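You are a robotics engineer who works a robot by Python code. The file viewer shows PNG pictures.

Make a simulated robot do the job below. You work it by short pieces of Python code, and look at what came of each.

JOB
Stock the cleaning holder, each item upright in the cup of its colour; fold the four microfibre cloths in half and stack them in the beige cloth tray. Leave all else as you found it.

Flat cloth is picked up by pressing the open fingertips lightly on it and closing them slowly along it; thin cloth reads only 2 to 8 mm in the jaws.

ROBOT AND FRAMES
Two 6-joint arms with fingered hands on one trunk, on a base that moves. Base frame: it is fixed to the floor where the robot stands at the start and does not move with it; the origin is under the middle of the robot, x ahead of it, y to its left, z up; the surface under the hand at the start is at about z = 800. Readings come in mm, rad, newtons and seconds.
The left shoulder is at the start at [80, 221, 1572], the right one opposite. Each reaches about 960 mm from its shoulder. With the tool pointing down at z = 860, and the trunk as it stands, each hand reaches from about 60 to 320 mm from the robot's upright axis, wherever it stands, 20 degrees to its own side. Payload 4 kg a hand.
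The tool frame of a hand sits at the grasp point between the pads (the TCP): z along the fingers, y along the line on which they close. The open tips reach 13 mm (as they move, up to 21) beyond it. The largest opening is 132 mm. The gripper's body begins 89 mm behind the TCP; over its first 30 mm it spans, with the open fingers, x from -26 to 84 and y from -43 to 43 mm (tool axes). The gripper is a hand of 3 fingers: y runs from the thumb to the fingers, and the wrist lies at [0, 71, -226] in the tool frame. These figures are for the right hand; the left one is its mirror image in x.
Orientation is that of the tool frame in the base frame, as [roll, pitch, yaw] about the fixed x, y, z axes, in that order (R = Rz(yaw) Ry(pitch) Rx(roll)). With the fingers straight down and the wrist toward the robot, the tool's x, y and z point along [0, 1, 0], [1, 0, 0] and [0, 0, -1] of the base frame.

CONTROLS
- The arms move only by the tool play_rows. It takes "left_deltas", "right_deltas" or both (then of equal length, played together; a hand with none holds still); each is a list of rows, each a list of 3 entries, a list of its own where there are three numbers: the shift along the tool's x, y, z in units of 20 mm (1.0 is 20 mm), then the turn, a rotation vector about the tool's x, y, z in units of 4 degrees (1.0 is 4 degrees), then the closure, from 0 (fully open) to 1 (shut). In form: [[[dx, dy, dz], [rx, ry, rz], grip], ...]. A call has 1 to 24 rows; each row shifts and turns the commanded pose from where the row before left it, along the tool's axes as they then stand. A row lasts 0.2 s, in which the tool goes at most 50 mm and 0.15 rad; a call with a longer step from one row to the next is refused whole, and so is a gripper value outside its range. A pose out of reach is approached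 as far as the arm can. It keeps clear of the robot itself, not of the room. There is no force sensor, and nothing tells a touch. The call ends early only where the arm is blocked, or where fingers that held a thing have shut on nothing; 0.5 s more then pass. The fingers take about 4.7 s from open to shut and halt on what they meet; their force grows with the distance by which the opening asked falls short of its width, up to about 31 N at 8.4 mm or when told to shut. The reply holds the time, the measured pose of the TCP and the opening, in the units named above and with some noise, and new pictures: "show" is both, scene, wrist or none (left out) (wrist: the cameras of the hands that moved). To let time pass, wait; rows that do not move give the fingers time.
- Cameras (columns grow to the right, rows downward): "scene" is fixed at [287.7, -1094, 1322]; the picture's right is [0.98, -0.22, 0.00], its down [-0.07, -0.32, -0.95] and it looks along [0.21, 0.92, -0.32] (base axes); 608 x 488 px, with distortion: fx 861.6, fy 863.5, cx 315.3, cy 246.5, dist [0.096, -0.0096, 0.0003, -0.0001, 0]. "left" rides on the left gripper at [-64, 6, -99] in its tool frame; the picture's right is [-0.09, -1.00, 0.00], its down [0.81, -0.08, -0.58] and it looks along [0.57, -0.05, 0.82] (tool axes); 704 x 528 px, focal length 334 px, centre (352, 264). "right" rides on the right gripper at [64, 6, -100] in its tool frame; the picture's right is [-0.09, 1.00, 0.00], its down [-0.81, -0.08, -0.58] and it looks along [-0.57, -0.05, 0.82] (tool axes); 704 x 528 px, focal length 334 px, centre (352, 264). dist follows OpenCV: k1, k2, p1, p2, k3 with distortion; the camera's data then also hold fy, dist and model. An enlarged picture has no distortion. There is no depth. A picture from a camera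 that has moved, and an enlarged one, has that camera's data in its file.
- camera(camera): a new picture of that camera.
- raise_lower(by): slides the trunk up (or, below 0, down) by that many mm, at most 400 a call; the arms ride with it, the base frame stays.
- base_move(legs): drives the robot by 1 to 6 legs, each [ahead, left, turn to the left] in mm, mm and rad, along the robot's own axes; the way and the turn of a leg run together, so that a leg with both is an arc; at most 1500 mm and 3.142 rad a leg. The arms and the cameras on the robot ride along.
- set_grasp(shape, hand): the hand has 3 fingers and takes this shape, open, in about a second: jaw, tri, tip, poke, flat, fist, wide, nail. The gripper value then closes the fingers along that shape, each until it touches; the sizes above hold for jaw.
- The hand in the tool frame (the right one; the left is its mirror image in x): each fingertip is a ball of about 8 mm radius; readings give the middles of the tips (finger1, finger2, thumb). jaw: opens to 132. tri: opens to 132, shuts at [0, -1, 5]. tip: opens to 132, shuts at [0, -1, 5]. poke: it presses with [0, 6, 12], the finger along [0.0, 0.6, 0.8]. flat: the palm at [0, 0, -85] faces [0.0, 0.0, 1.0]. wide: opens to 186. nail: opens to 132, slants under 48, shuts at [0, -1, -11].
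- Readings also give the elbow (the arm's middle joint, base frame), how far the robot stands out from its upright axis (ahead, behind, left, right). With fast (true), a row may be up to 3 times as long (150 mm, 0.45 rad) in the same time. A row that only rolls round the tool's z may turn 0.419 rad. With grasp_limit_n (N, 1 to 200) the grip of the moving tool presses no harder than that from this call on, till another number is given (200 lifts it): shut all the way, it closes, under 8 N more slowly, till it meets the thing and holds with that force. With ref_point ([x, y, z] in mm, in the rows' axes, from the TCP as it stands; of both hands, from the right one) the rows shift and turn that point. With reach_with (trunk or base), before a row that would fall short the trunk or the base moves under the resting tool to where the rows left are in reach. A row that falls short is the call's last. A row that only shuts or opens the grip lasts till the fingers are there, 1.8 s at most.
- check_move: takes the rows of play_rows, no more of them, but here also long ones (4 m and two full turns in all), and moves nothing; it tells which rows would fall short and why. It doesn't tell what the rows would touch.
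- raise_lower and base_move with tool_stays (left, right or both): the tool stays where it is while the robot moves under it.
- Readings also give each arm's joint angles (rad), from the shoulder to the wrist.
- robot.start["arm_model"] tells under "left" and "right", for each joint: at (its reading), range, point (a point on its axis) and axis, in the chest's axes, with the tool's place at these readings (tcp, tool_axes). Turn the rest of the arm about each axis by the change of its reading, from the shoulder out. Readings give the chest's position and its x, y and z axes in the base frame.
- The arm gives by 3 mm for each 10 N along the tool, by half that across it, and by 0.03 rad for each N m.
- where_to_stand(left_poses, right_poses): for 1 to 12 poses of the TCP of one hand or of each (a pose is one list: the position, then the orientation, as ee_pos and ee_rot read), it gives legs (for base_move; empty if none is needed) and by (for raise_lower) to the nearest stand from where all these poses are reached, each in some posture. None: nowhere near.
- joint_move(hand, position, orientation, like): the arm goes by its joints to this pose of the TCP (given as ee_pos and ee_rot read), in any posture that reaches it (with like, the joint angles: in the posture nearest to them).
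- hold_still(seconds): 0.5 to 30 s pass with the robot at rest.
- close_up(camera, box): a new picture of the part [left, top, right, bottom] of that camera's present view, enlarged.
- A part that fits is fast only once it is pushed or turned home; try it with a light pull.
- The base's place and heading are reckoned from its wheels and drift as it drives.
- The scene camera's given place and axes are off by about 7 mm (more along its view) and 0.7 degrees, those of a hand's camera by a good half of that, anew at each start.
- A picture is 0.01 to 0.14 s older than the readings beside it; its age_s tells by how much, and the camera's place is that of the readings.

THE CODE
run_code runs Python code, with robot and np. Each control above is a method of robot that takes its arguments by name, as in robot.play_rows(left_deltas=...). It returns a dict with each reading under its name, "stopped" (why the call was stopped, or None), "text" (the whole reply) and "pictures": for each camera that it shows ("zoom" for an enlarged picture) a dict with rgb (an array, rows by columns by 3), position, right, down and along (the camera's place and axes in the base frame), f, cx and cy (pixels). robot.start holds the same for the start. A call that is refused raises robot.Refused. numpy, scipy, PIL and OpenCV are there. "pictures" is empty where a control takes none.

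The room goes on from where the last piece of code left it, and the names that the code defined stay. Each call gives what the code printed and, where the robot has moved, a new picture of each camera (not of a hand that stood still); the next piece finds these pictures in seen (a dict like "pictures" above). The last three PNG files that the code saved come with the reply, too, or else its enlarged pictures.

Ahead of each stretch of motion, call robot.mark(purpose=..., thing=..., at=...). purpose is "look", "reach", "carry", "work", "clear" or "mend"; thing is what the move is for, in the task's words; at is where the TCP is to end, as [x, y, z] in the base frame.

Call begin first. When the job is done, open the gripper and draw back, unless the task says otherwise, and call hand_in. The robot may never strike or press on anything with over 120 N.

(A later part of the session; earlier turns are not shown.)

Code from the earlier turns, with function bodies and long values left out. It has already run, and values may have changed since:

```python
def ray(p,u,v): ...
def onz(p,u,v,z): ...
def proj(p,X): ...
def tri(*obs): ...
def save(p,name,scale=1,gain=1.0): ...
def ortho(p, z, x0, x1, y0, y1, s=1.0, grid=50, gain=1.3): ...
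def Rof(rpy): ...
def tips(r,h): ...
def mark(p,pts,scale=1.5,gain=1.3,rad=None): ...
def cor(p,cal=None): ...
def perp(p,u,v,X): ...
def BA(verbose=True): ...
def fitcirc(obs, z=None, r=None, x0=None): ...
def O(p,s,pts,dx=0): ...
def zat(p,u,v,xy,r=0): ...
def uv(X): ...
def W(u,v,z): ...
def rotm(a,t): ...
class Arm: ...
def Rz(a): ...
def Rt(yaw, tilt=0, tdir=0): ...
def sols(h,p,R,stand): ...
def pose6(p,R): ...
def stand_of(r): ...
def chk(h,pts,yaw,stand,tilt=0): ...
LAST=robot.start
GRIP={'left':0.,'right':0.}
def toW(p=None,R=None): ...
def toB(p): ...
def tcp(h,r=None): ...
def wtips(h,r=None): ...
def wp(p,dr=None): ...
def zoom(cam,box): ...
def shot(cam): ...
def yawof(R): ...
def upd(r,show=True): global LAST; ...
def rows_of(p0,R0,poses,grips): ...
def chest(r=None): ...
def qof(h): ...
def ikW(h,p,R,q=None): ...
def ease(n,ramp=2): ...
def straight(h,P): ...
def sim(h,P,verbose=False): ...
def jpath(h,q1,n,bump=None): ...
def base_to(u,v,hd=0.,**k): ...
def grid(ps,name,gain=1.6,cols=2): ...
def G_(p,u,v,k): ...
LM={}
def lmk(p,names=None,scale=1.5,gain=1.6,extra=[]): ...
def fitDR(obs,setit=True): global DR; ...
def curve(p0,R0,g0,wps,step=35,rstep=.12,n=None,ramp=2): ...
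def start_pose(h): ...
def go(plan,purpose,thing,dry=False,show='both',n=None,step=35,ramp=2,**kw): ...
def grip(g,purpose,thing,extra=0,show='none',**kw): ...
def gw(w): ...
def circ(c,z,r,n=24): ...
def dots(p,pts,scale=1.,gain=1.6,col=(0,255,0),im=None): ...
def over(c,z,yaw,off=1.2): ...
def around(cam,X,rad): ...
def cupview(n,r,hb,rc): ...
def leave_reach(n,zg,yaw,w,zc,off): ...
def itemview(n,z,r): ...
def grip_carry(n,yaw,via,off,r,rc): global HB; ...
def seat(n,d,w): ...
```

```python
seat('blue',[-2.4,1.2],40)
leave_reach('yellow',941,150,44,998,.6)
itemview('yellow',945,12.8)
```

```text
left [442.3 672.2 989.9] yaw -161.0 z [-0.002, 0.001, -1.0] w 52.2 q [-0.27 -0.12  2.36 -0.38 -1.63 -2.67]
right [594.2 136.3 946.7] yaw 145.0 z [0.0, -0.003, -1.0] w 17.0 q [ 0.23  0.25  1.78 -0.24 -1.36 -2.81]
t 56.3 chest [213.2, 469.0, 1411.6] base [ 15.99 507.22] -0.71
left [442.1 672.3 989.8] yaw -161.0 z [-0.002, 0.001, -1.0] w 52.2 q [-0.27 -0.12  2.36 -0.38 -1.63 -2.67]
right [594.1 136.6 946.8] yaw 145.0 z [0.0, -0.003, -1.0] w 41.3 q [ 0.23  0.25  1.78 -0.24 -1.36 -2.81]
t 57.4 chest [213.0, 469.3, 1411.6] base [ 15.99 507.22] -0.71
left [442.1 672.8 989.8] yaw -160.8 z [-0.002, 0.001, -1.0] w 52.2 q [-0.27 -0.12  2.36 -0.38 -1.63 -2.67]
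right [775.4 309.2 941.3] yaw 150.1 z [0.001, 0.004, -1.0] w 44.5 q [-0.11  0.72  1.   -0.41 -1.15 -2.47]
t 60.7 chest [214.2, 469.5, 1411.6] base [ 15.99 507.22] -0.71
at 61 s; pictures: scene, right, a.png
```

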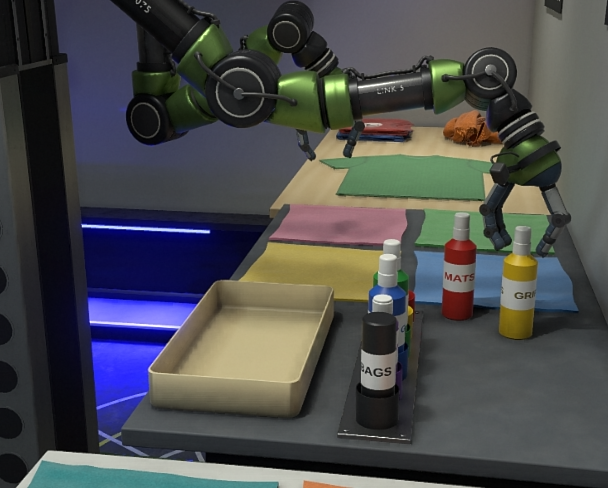

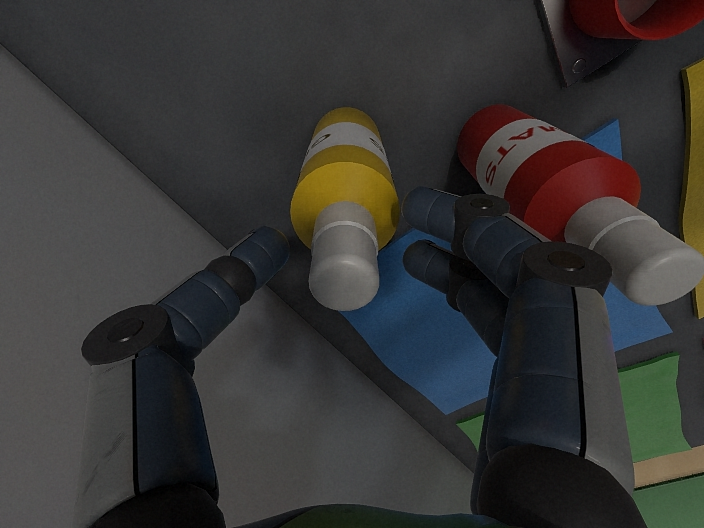

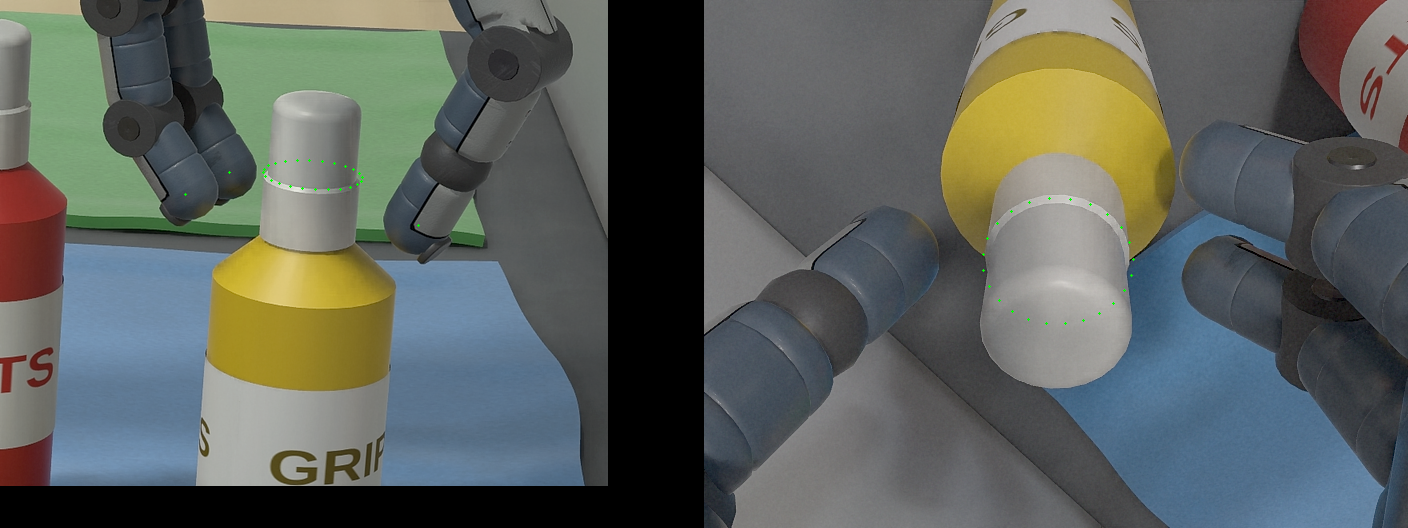

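```python
grip_carry('yellow',152,[(700,265)],-.5,24.4,30)
```

```text
left [442.2 672.7 989.8] yaw -161.0 z [-0.002, 0.001, -1.0] w 52.2 q [-0.27 -0.12  2.36 -0.38 -1.63 -2.67]
right [775.4 309.  941.4] yaw 150.1 z [0.001, 0.004, -1.0] w 17.6 q [-0.1   0.72  1.   -0.41 -1.15 -2.47]
t 63.0 chest [214.2, 469.4, 1411.6] base [ 15.99 507.22] -0.71
[[12.0, 14.2, 5.2], [-11.8, 14.5, 5.0], [0.1, -16.7, 3.0]]
left [442.6 672.5 989.7] yaw -160.8 z [-0.002, 0.001, -1.0] w 52.2 q [-0.27 -0.12  2.36 -0.38 -1.63 -2.67]
right [595.1 259.7 996.2] yaw 152.1 z [-0.001, -0.002, -1.0] w 16.3 q [-0.03  0.26  1.92 -0.32 -1.54 -2.74]
t 65.9 chest [213.7, 469.3, 1411.6] base [ 15.99 507.22] -0.71
at 66 s; pictures: scene, right, a.png
```

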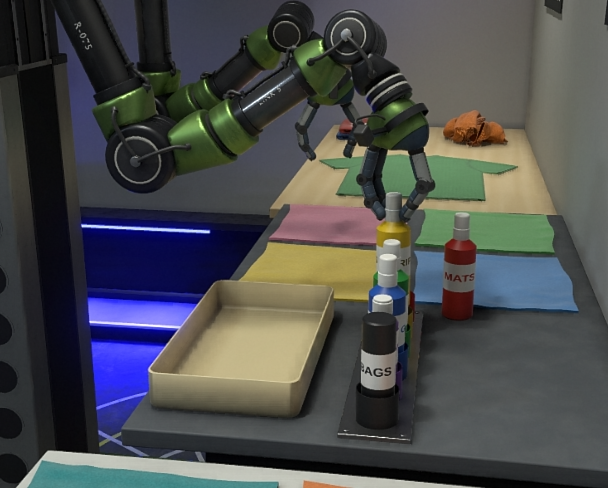

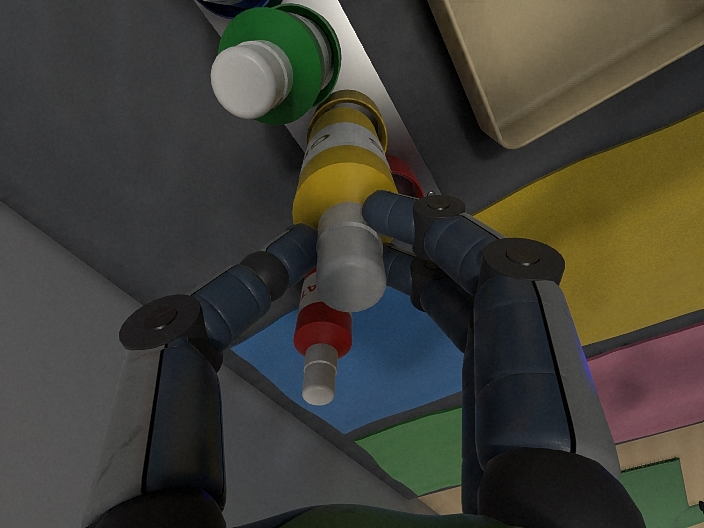

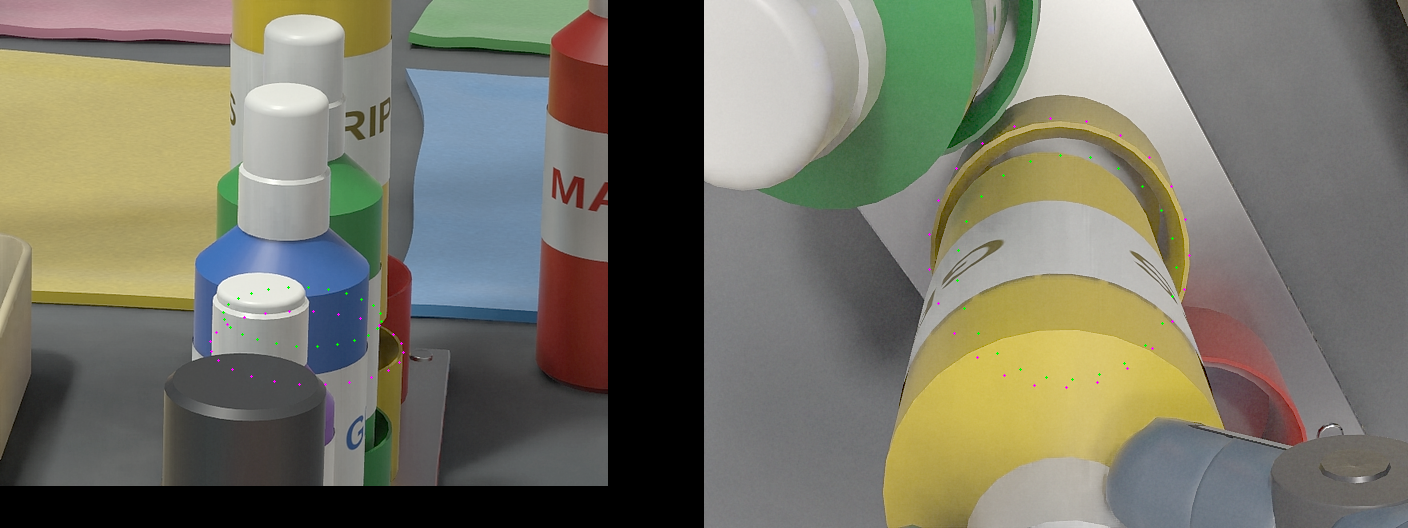

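```python
seat('yellow',[-1.0,1.4],40)
leave_reach('red',941,155,44,998,.8)
itemview('red',945,12.8)
```

```text
left [442.3 672.5 989.8] yaw -161.0 z [-0.002, 0.001, -1.0] w 52.2 q [-0.27 -0.12  2.36 -0.38 -1.63 -2.67]
right [593.9 261.4 947.6] yaw 152.1 z [-0.001, -0.003, -1.0] w 16.3 q [-0.03  0.2   1.84 -0.32 -1.42 -2.69]
t 67.7 chest [213.3, 469.5, 1411.7] base [ 15.99 507.22] -0.71
left [442.1 672.6 989.8] yaw -160.8 z [-0.002, 0.001, -1.0] w 52.2 q [-0.27 -0.12  2.36 -0.38 -1.63 -2.67]
right [593.8 261.1 947.8] yaw 152.1 z [-0.001, -0.003, -1.0] w 39.4 q [-0.03  0.2   1.84 -0.32 -1.42 -2.69]
t 68.9 chest [213.1, 469.7, 1411.7] base [ 15.99 507.22] -0.71
left [442.2 673.  989.7] yaw -160.8 z [-0.002, 0.001, -1.0] w 52.2 q [-0.27 -0.12  2.36 -0.38 -1.63 -2.67]
right [690.6 367.  940.8] yaw 154.9 z [0.002, -0.004, -1.0] w 42.6 q [-0.22  0.47  1.42 -0.41 -1.32 -2.52]
t 71.6 chest [213.8, 469.8, 1411.7] base [ 15.99 507.22] -0.71
at 72 s; pictures: scene, right, a.png
```

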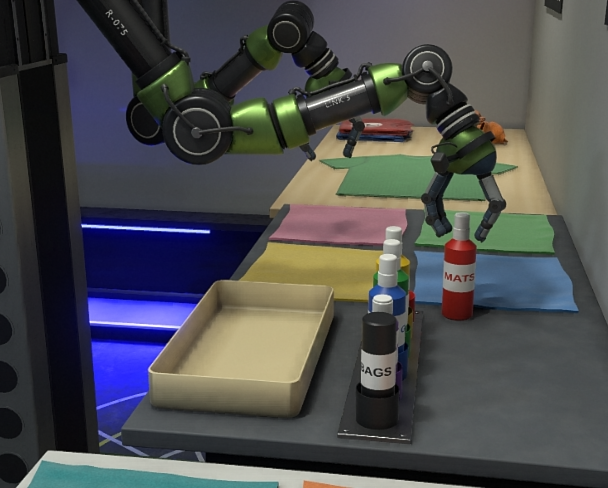

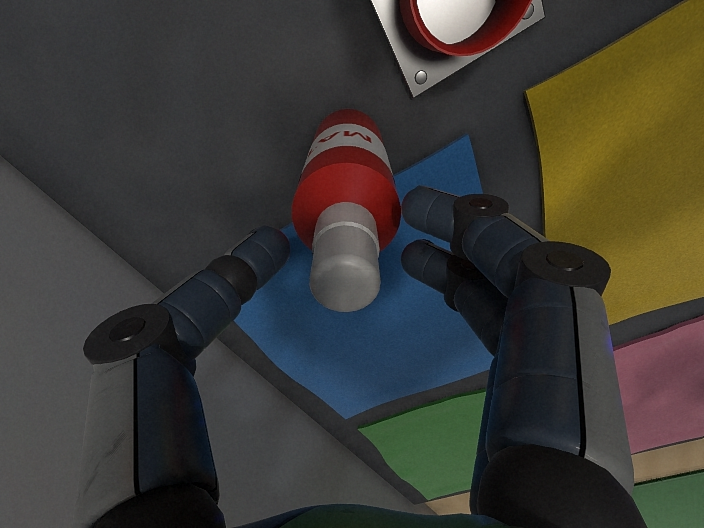

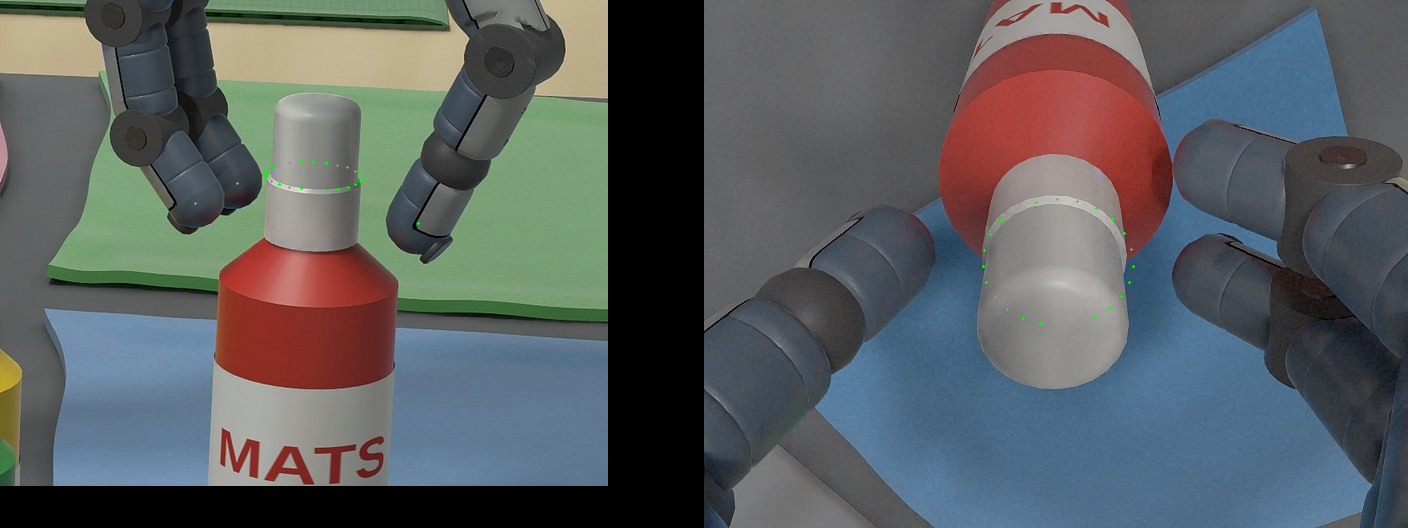

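```python
grip_carry('red',158,[],-.8,24.4,30)
```

```text
left [442.2 672.9 989.8] yaw -161.0 z [-0.002, 0.001, -1.0] w 52.2 q [-0.27 -0.12  2.36 -0.38 -1.63 -2.67]
right [690.5 366.9 940.8] yaw 154.9 z [0.002, -0.004, -1.0] w 16.6 q [-0.22  0.47  1.42 -0.41 -1.32 -2.52]
t 73.5 chest [213.8, 469.8, 1411.7] base [ 15.99 507.22] -0.71
[[11.8, 15.3, 5.3], [-12.2, 14.9, 4.7], [0.5, -17.1, 4.2]]
left [442.5 672.7 989.7] yaw -160.8 z [-0.002, 0.001, -1.0] w 52.2 q [-0.27 -0.12  2.36 -0.38 -1.63 -2.67]
right [594.9 319.7 995.6] yaw 158.1 z [-0.003, 0.001, -1.0] w 15.7 q [-0.15  0.26  1.91 -0.32 -1.55 -2.72]
t 75.8 chest [213.7, 469.6, 1411.7] base [ 15.99 507.22] -0.71
at 76 s; pictures: scene, right, a.png
```

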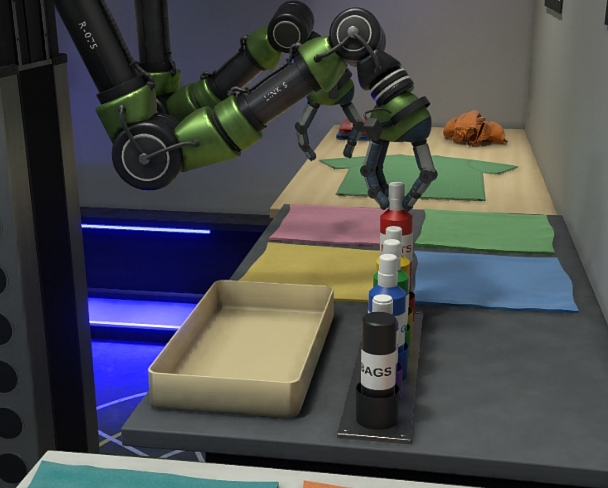

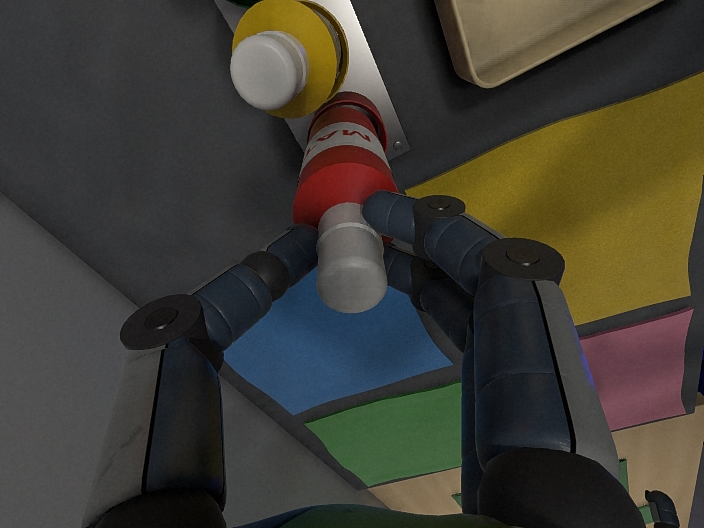

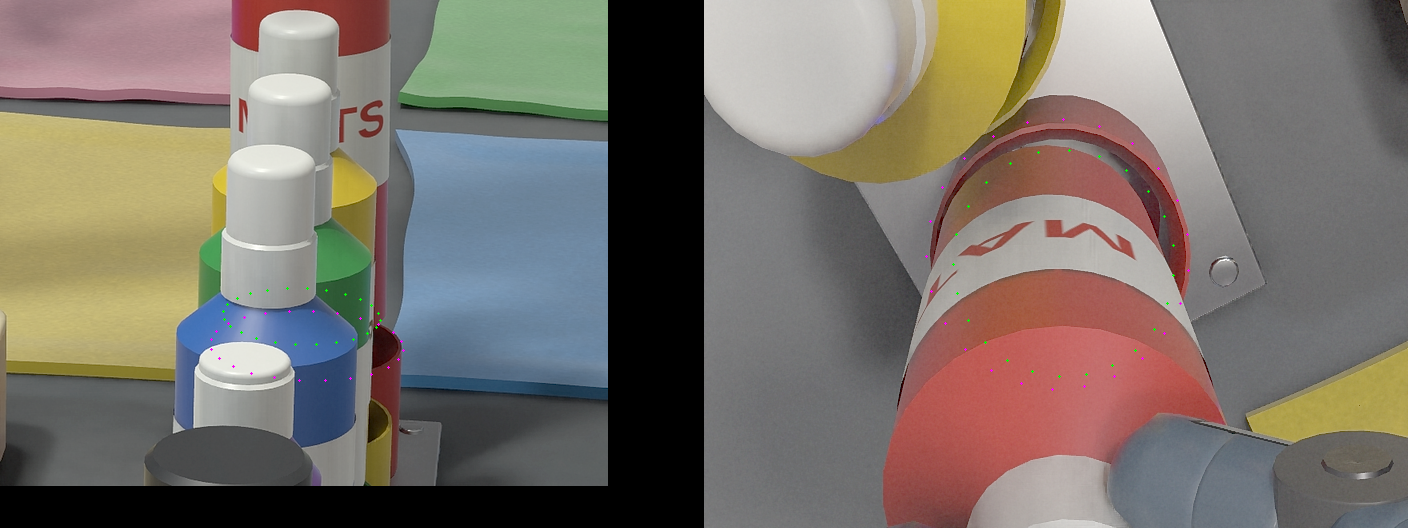

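```python
seat('red',[-1.0,2.8],40)
z=zoom('scene',[320,215,480,445]);save(z,'a.png',1.3,1.3)
pl=shot('left');save(ortho(wp(pl),805,270,930,330,1000,1.4,50),'b.png')
```

```text
left [442.3 672.7 989.8] yaw -161.0 z [-0.002, 0.001, -1.0] w 52.2 q [-0.27 -0.12  2.36 -0.38 -1.63 -2.67]
right [594.2 322.7 947.2] yaw 158.1 z [-0.003, 0.001, -1.0] w 15.7 q [-0.15  0.21  1.83 -0.33 -1.42 -2.67]
t 77.5 chest [213.4, 469.6, 1411.7] base [ 15.99 507.22] -0.71
left [442.1 672.7 989.8] yaw -160.8 z [-0.002, 0.001, -1.0] w 52.2 q [-0.27 -0.12  2.36 -0.38 -1.63 -2.67]
right [594.  323.5 946.7] yaw 158.1 z [-0.003, 0.001, -1.0] w 40.0 q [-0.16  0.21  1.83 -0.33 -1.42 -2.67]
t 78.7 chest [213.1, 469.9, 1411.7] base [ 15.99 507.22] -0.71
at 79 s; pictures: scene, right, a.png, b.png
```

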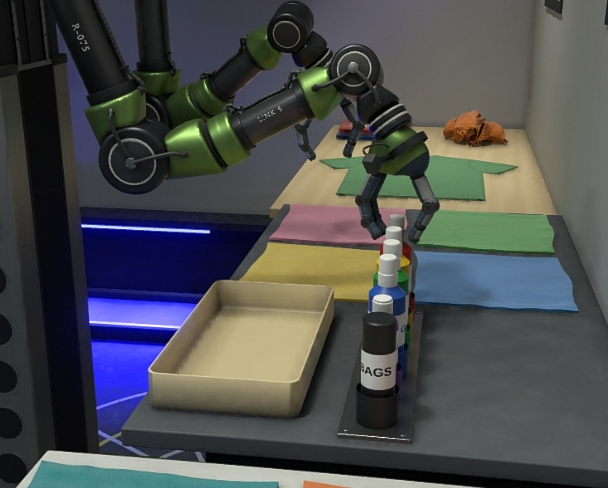

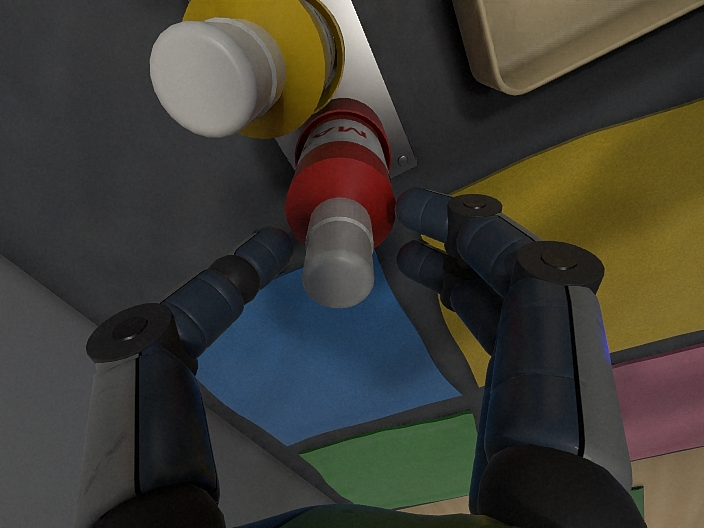

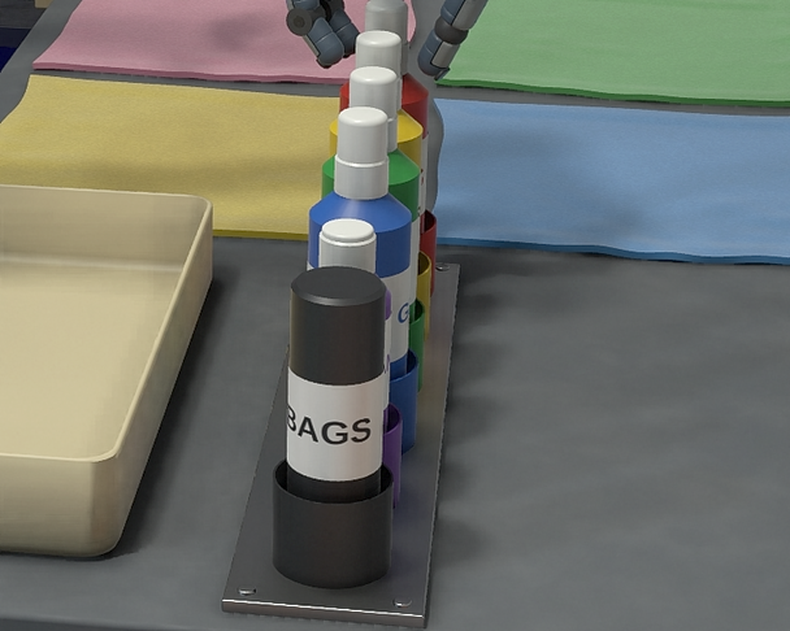

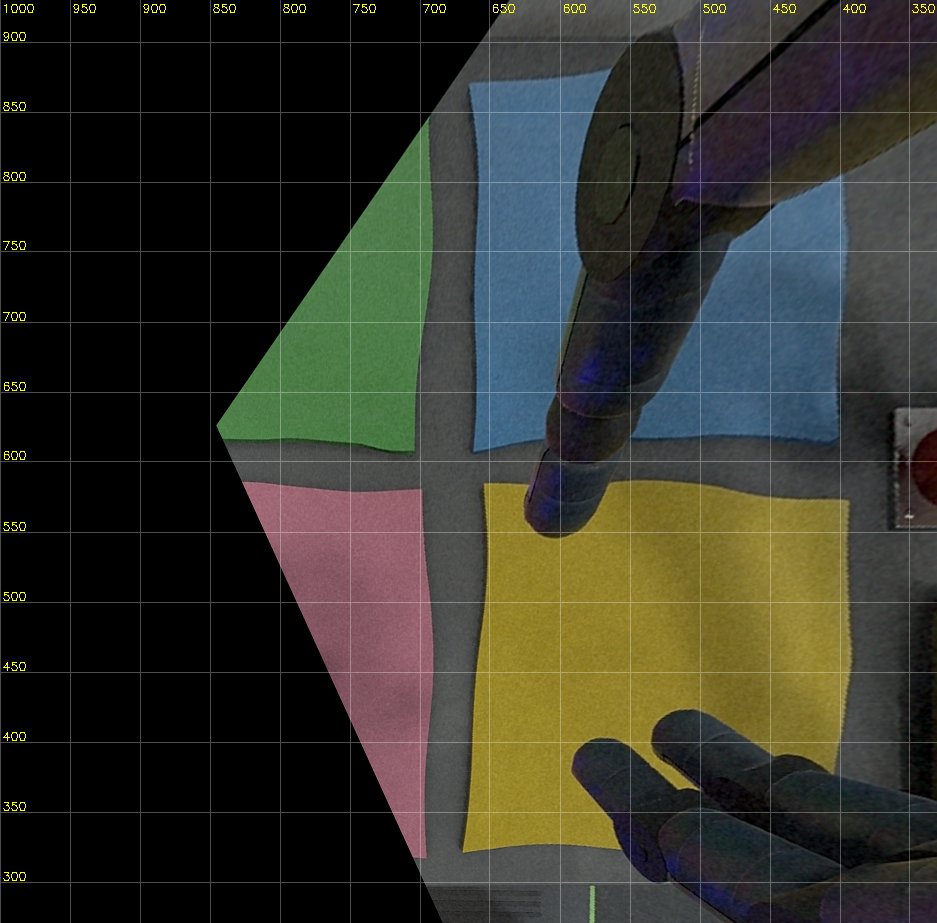

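```python
robot.mark(purpose='clear',thing='red bottle',at=toB(tcp('right')[0]+[0,0,90]).round(1).tolist())
upd(robot.raise_lower(by=90),False)
def pinchpts(nr,nl,din=40,side=28):
    nr,nl=np.array(nr[:2],float),np.array(nl[:2],float);ev=(nl-nr)/np.linalg.norm(nl-nr);eu=np.array([ev[1],-ev[0]])
    return nr+ev*side+eu*din,nl-ev*side+eu*din,np.degrees(np.arctan2(eu[1],eu[0]))
pr,pl_,a=pinchpts(LM['yel_nr'],LM['yel_nl']);print(pr,pl_,a)
g=gw(44);R=Rt(180+a)
p,R0_=tcp('right')
go({'right':[(np.array([470,400,990.]),Rt(170),g,60),(np.r_[pr,870],R,g,0)],'left':[(np.r_[pl_,870],R,g,0)]},'reach','yellow cloth',show='none')
pR=shot('right');pL=shot('left')
save(np.hstack([ortho(wp(pL),805,280,460,560,720,4,20,1.6),ortho(wp(pR),805,280,460,370,530,4,20,1.6)]),'a.png')
```

```text
[351.52 436.65] [361.19 638.79] -2.738686503892583
left [361.4 638.7 870.7] yaw 177.4 z [-0.001, 0.003, -1.0] w 45.1 q [-0.42 -0.46  1.99 -0.32 -0.9  -2.64]
right [351.3 437.3 870.6] yaw 177.3 z [0.004, -0.0, -1.0] w 43.8 q [-0.71 -0.37  1.93 -0.52 -1.06 -2.26]
t 84.2 chest [211.5, 470.6, 1501.7] base [ 15.99 507.22] -0.71
at 84 s; pictures: scene, right, left, a.png
```

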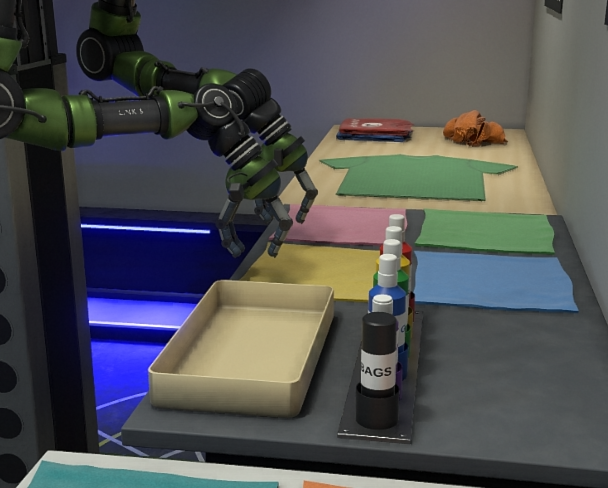

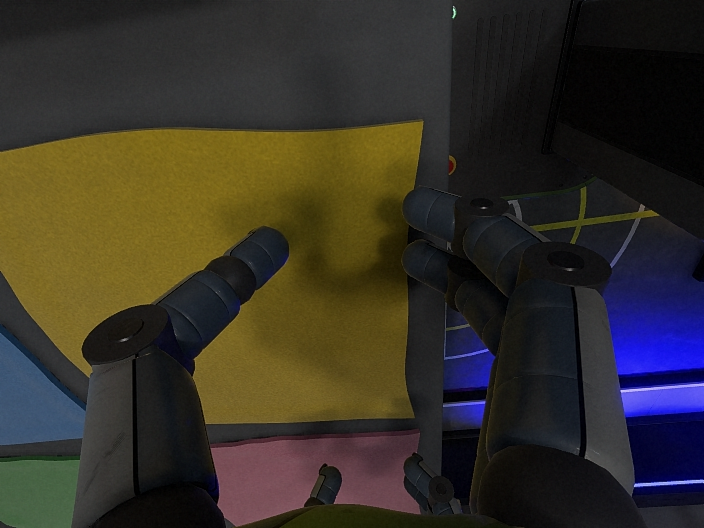

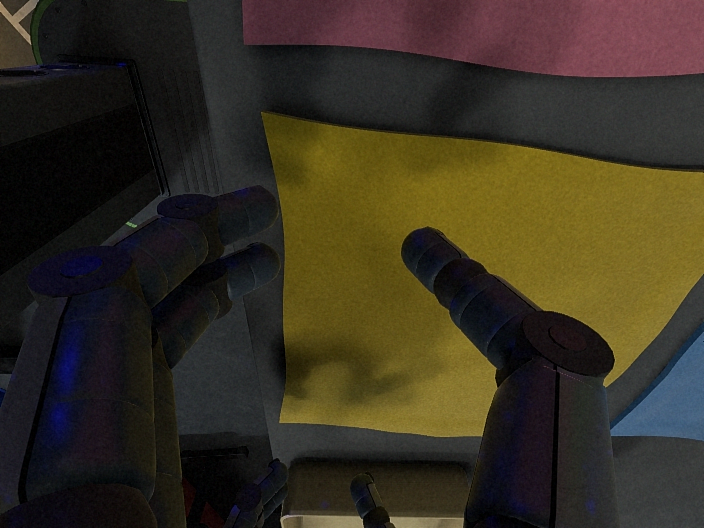

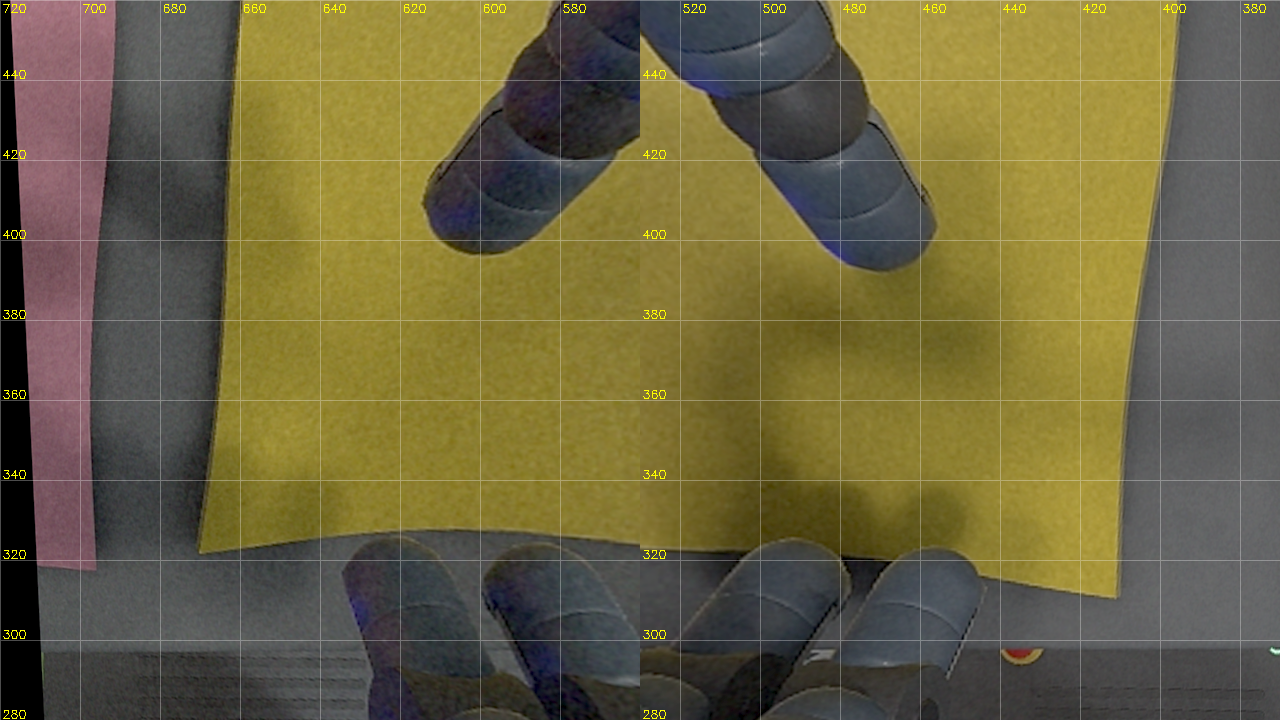

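```python
R=Rt(177.3);g=GRIP['right']
go({'right':[(np.array([355,437,828.]),R,g,4,22),(np.array([355,437,814.5]),R,g,0,7)],'left':[(np.array([365.5,639,828.]),R,g,4,22),(np.array([365.5,639,814.5]),R,g,0,7)]},'reach','yellow cloth',show='none')
print(wtips('right'),wtips('left'))
def tipview(name='a.png',gain=2.0):
    a=zoom('left',[170,110,530,380]);b=zoom('right',[170,110,530,380]);grid([a,b],name,gain)
tipview()
```

```text
left [366.4 639.  816.8] yaw 177.4 z [0.0, -0.004, -1.0] w 44.2 q [-0.4  -0.41  1.8  -0.34 -0.75 -2.6 ]
right [355.5 437.  816.8] yaw 177.4 z [0.004, -0.0, -1.0] w 44.5 q [-0.69 -0.34  1.74 -0.56 -0.93 -2.18]
t 86.3 chest [210.6, 470.8, 1501.9] base [ 15.99 507.22] -0.71
[[324.47 427.19 811.59]
 [327.54 450.47 811.8 ]
 [386.64 436.06 812.81]] [[337.16 652.28 811.24]
 [336.05 627.91 812.34]
 [398.46 637.68 813.21]]
at 86 s; pictures: scene, right, left, a.png
```

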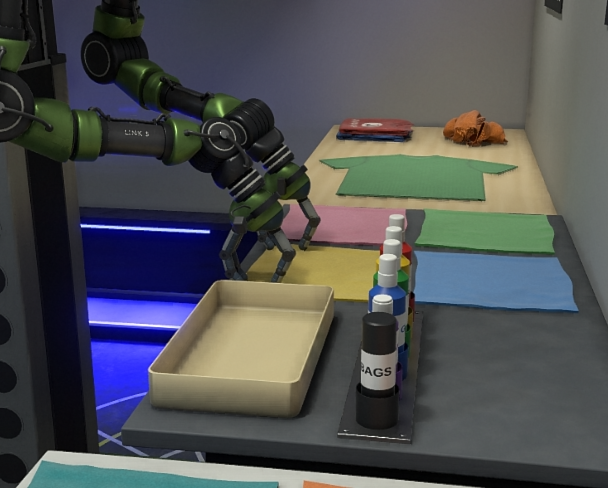

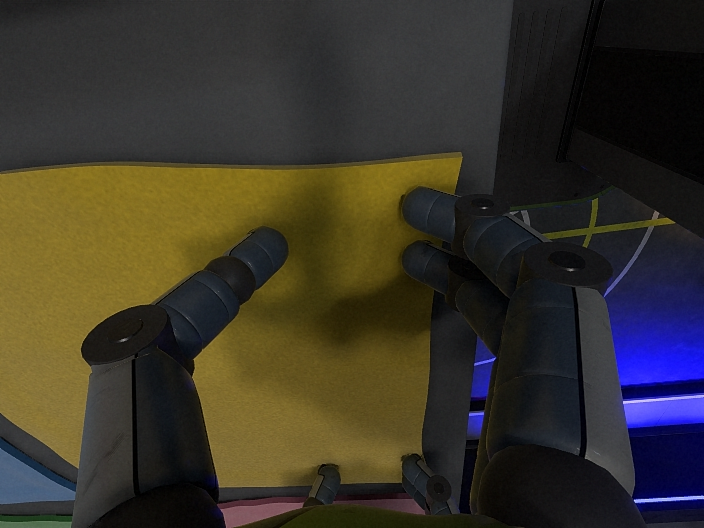

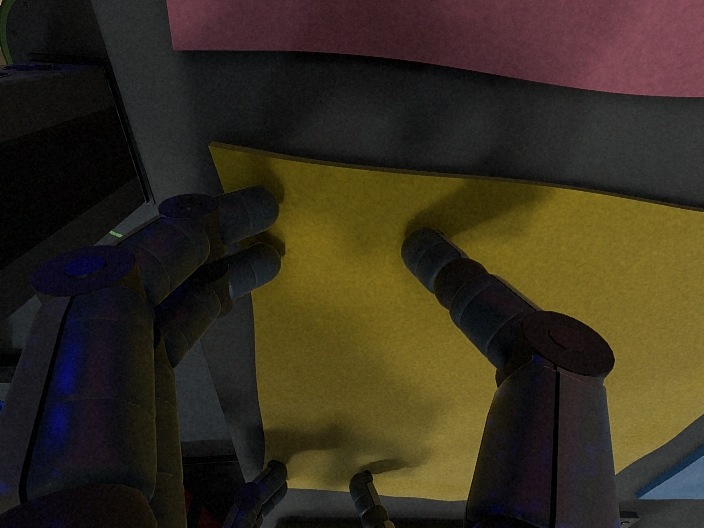

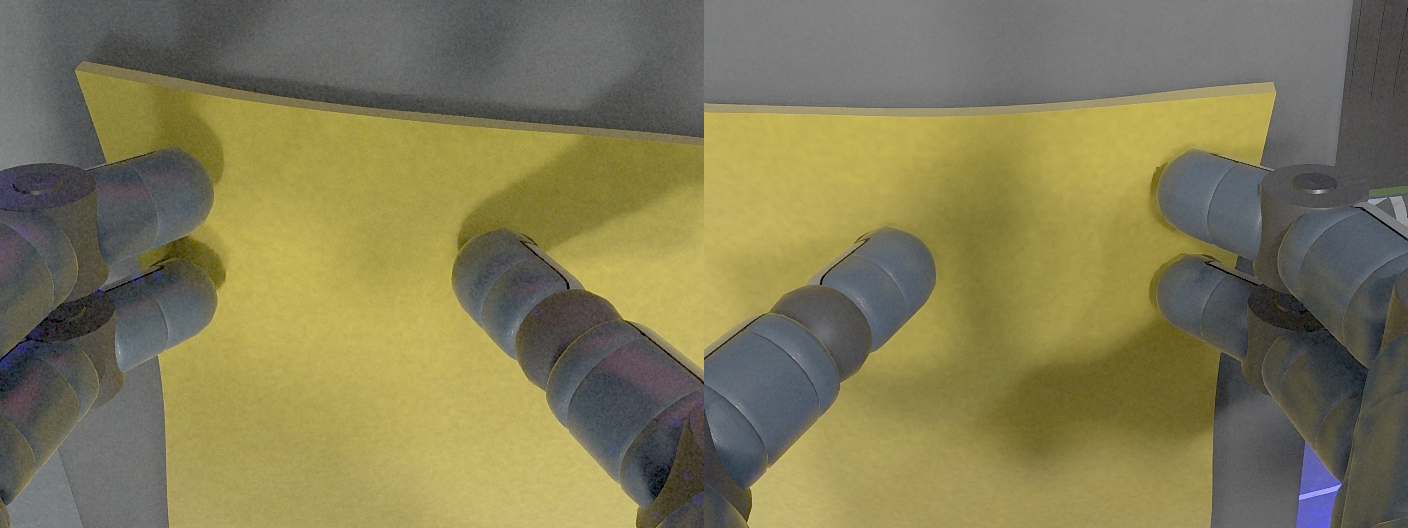

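```python
def close_slow(thing,n=13):
    robot.mark(purpose='reach',thing=thing,at=LAST['right_ee_pos'])
    rows={h:[[[0,0,0],[0,0,0],float(g)] for g in list(np.linspace(GRIP[h],1,n+1)[1:])] for h in GRIP}
    r=robot.play_rows(left_deltas=rows['left'],right_deltas=rows['right'],grasp_limit_n=200,show='none');GRIP.update(left=1.,right=1.);upd(r)
    print(r['right_fingertips'],r['left_fingertips'])
close_slow('yellow cloth');tipview()
```

```text
left [366.2 638.1 815.2] yaw 177.4 z [0.0, -0.005, -1.0] w 7.4 q [-0.4  -0.41  1.79 -0.35 -0.74 -2.59]
right [355.3 437.2 815.3] yaw 177.3 z [0.002, -0.0, -1.0] w 9.6 q [-0.69 -0.33  1.74 -0.56 -0.93 -2.18]
t 91.9 chest [211.1, 470.7, 1501.7] base [ 15.99 507.22] -0.71
[[12.2, 6.8, 3.4], [-11.7, 7.2, 3.2], [0.3, -6.1, -0.3]] [[-11.7, 8.0, 2.6], [11.6, 6.9, 3.4], [0.1, -4.9, -0.5]]
at 92 s; pictures: scene, right, left, a.png
```

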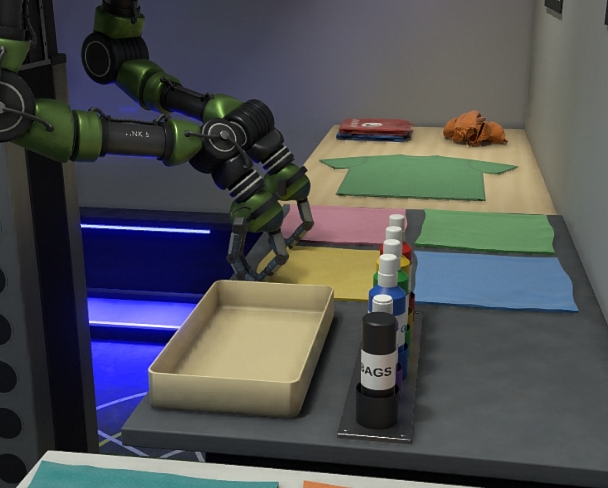

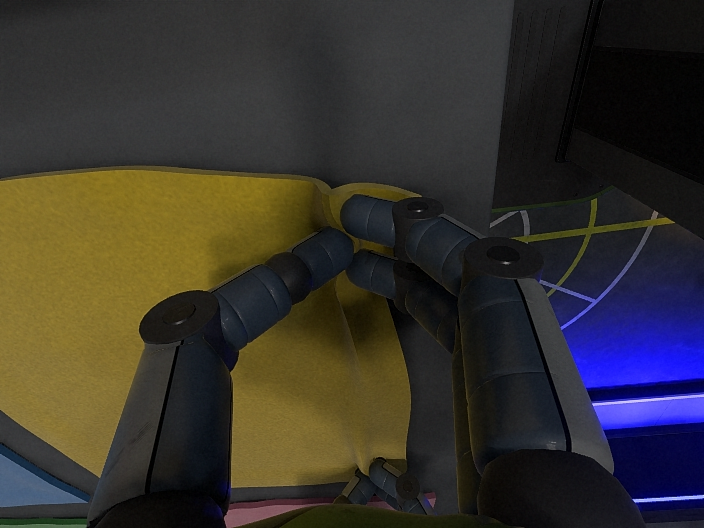

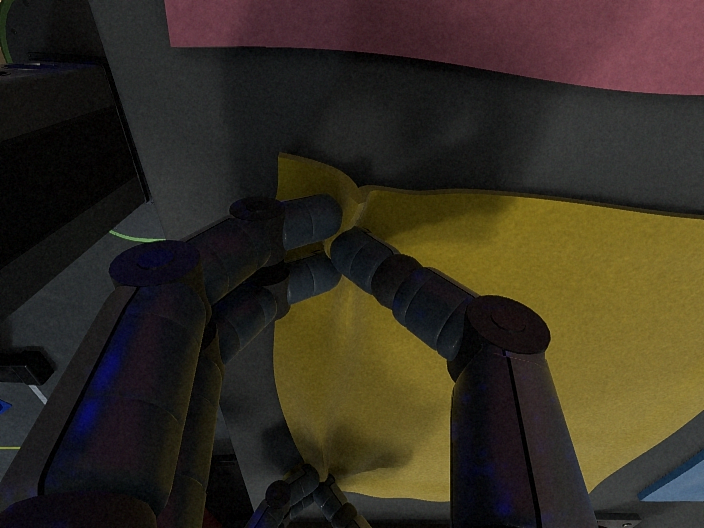

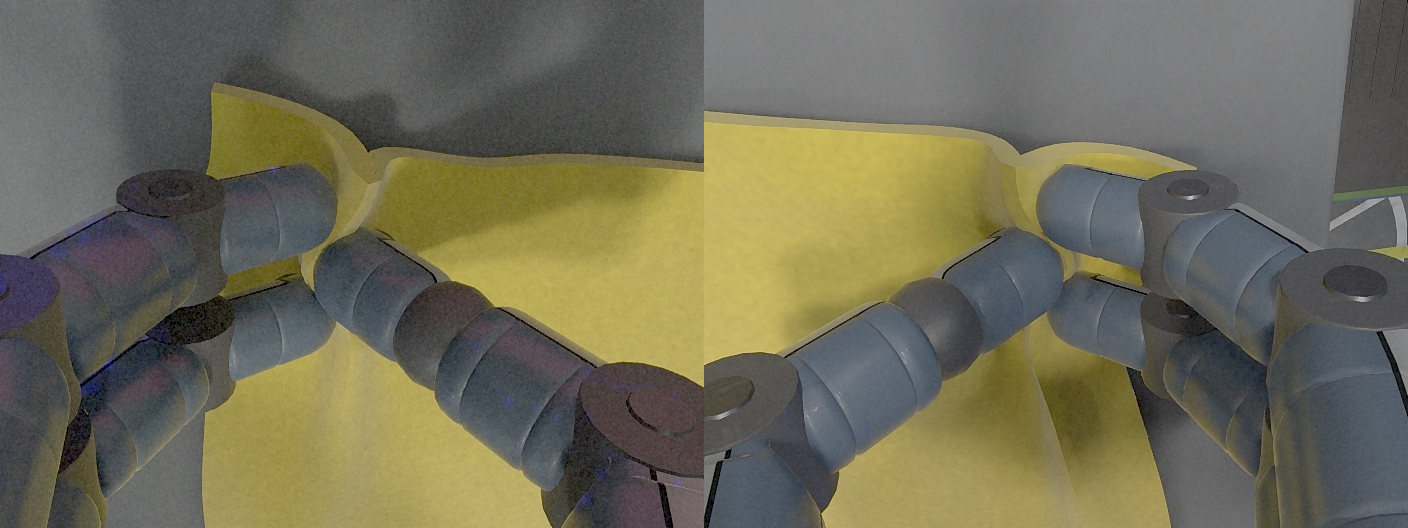

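```python
def both(pts,vc,sp,g,yaw=180,step=25,dyaw=5):
    # pts: (u,z,blend[,step]) ; hands side by side about vc
    out={}
    for h,s in(('right',-1),('left',1)):
        out[h]=[(np.array([p[0],(vc[i] if np.ndim(vc) else vc)+s*sp/2,p[1]]),Rt(yaw+s*dyaw),g,p[2],p[3] if len(p)>3 else step) for i,p in enumerate(pts)]
    return out
SP=float(np.linalg.norm(tcp('right')[0]-tcp('left')[0]));print(SP)
pl=both([(372,850,15,14),(425,950,40,28),(425,1085,0,28)],[538,530,507],SP,1,dyaw=0)
for h,du in(('right',-4),('left',4)):pl[h][0][0][0]+=du
go(pl,'carry','yellow cloth',show='none')
z=zoom('scene',[170,70,420,330]);save(z,'a.png',1.5,1.2)
```

```text
201.19137655476197
left [ 424.7  607.2 1084. ] yaw 179.7 z [0.004, -0.0, -1.0] w 7.0 q [-0.44 -0.13  2.38 -0.28 -1.59 -2.8 ]
right [ 426.5  405.4 1083.9] yaw -179.8 z [-0.002, 0.003, -1.0] w 9.3 q [-0.44 -0.11  2.36 -0.26 -1.59 -2.81]
t 95.3 chest [212.5, 470.2, 1501.7] base [ 15.99 507.22] -0.71
at 95 s; pictures: scene, right, left, a.png
```

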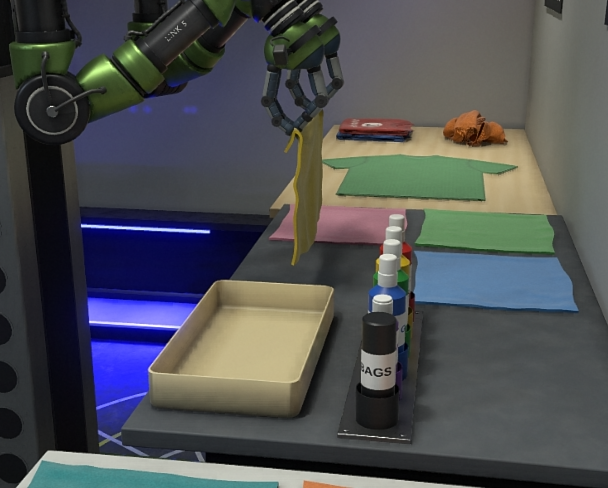

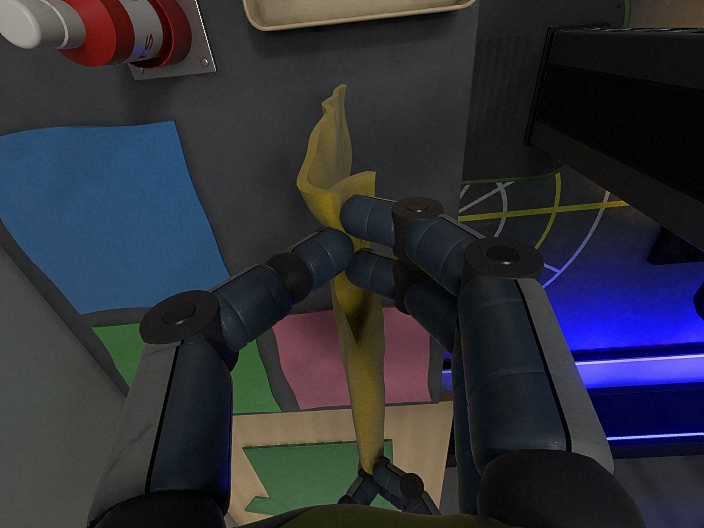

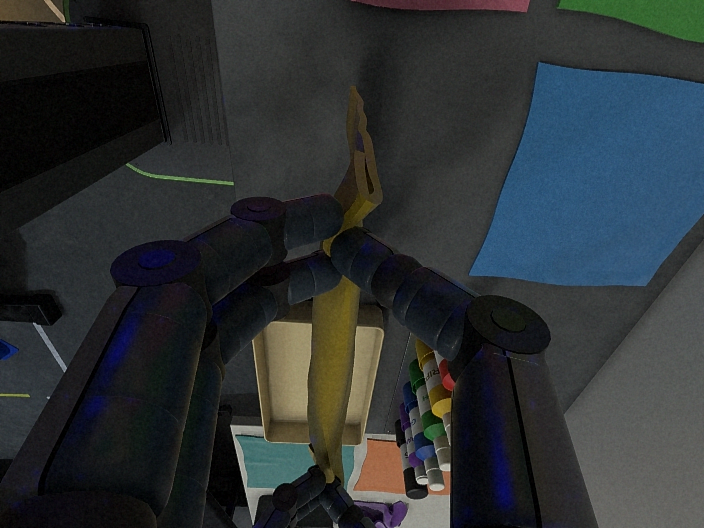

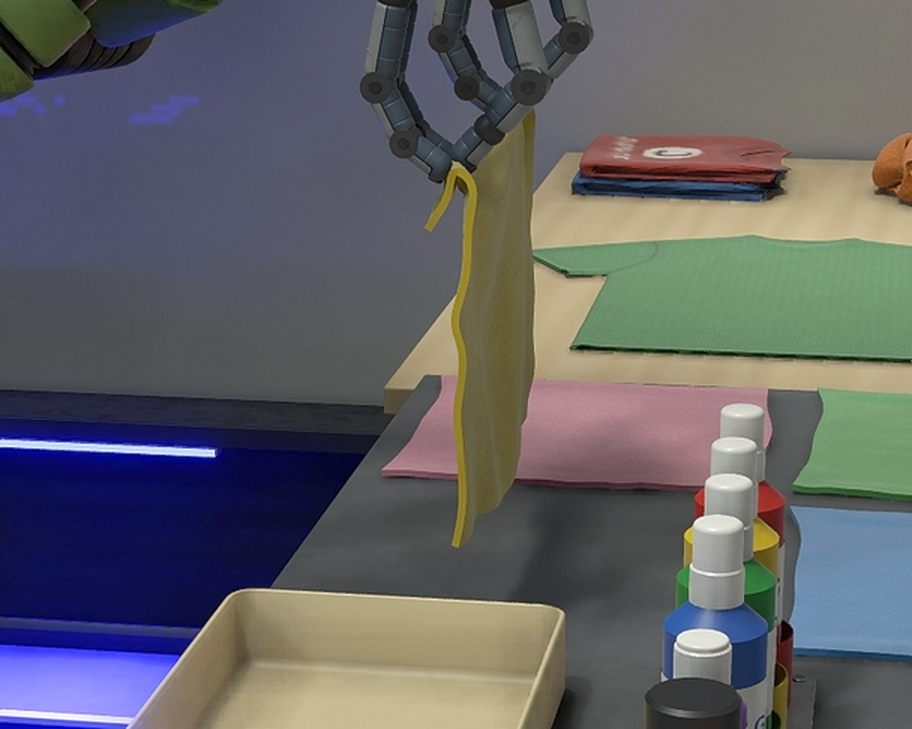

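```python
pR=shot('right');pL=shot('left')
print(tri((wp(z),457/1.5,547/1.5),(wp(pR),341,85)))
print(tri((wp(z),428/1.5,230/1.5),(wp(pR),374,172)))
print(tri((wp(z),516/1.5,480/1.5),(wp(pL),354,88)))
print(wtips('right'))
```

```text
(array([430.38, 377.17, 866.16]), [1.0, 1.0])
(array([ 413.5 ,  390.59, 1046.21]), [0.8, 0.8])
(array([427.79, 625.52, 827.28]), [1.8, 1.8])
[[ 419.76  393.15 1080.47]
 [ 420.38  417.25 1082.05]
 [ 432.62  405.09 1084.19]]
at 98 s; pictures: none, as the robot has not moved
```

```python
z2=zoom('scene',[270,200,360,272]);zl=zoom('left',[310,70,410,145])
print(proj(wp(z2),[(428,637,866),(428,637,850),(428,625,827)]),proj(wp(zl),[(428,637,866),(428,625,827)]))
grid([z2,zl],'a.png',1.6)
```

```text
[[327.5  134.56]
 [327.55 189.32]
 [320.99 280.35]] [[307.38  67.02]
 [297.55 132.1 ]]
at 100 s; pictures: a.png
```

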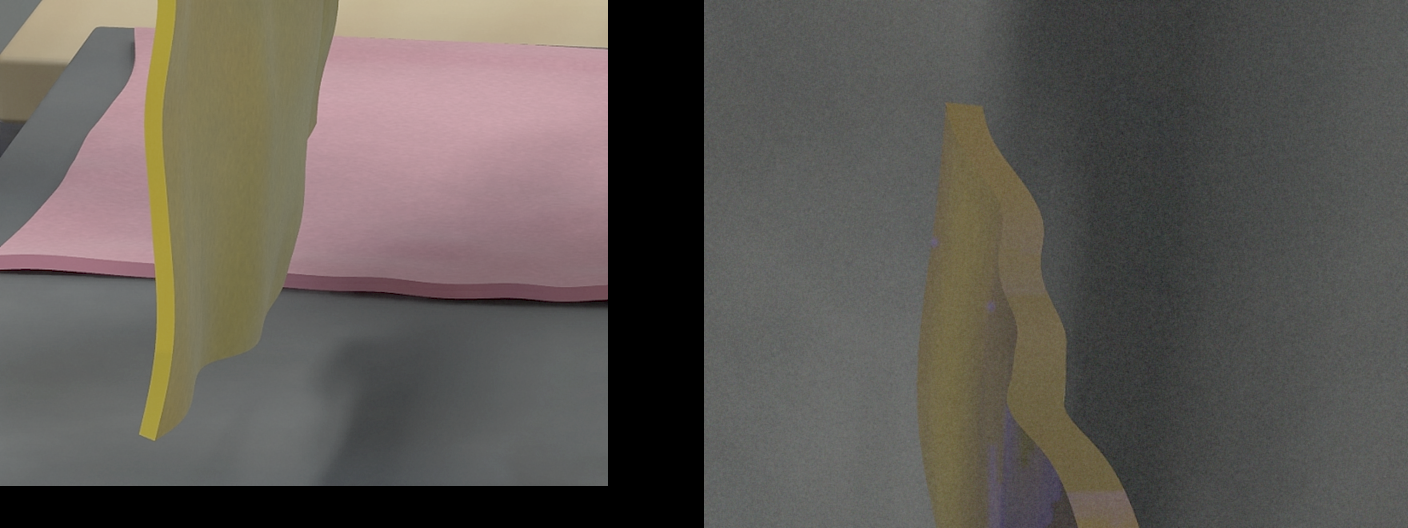

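```python
robot.mark(purpose='carry',thing='yellow cloth',at=toB((420,74,1084)).round(1).tolist())
base_to(10,175)
PR3=shot('right');PL3=shot('left')
TRAY=[np.array([u,v,850.]) for u in(310.5,501) for v in np.linspace(22,322,11)]+[np.array([u,v,850.]) for v in(7,337) for u in np.linspace(326,486,6)]
save(dots(PR3,list(LM.values())+TRAY,1.5),'a.png');save(dots(PL3,list(LM.values())+TRAY,1.5),'b.png')
```

```text
leg [  -3.93 -332.25] 0.012412168461955586
left [ 416.9  282.6 1084.1] yaw -179.6 z [0.002, -0.002, -1.0] w 7.0 q [-0.44 -0.13  2.38 -0.28 -1.6  -2.8 ]
right [ 420.6   81.2 1084.1] yaw -179.3 z [-0.002, -0.0, -1.0] w 9.3 q [-0.44 -0.11  2.36 -0.26 -1.59 -2.81]
t 102.8 chest [86.3, 168.0, 1501.7] base [  9.51 181.78] -0.31
at 103 s; pictures: scene, right, left, a.png, b.png
```

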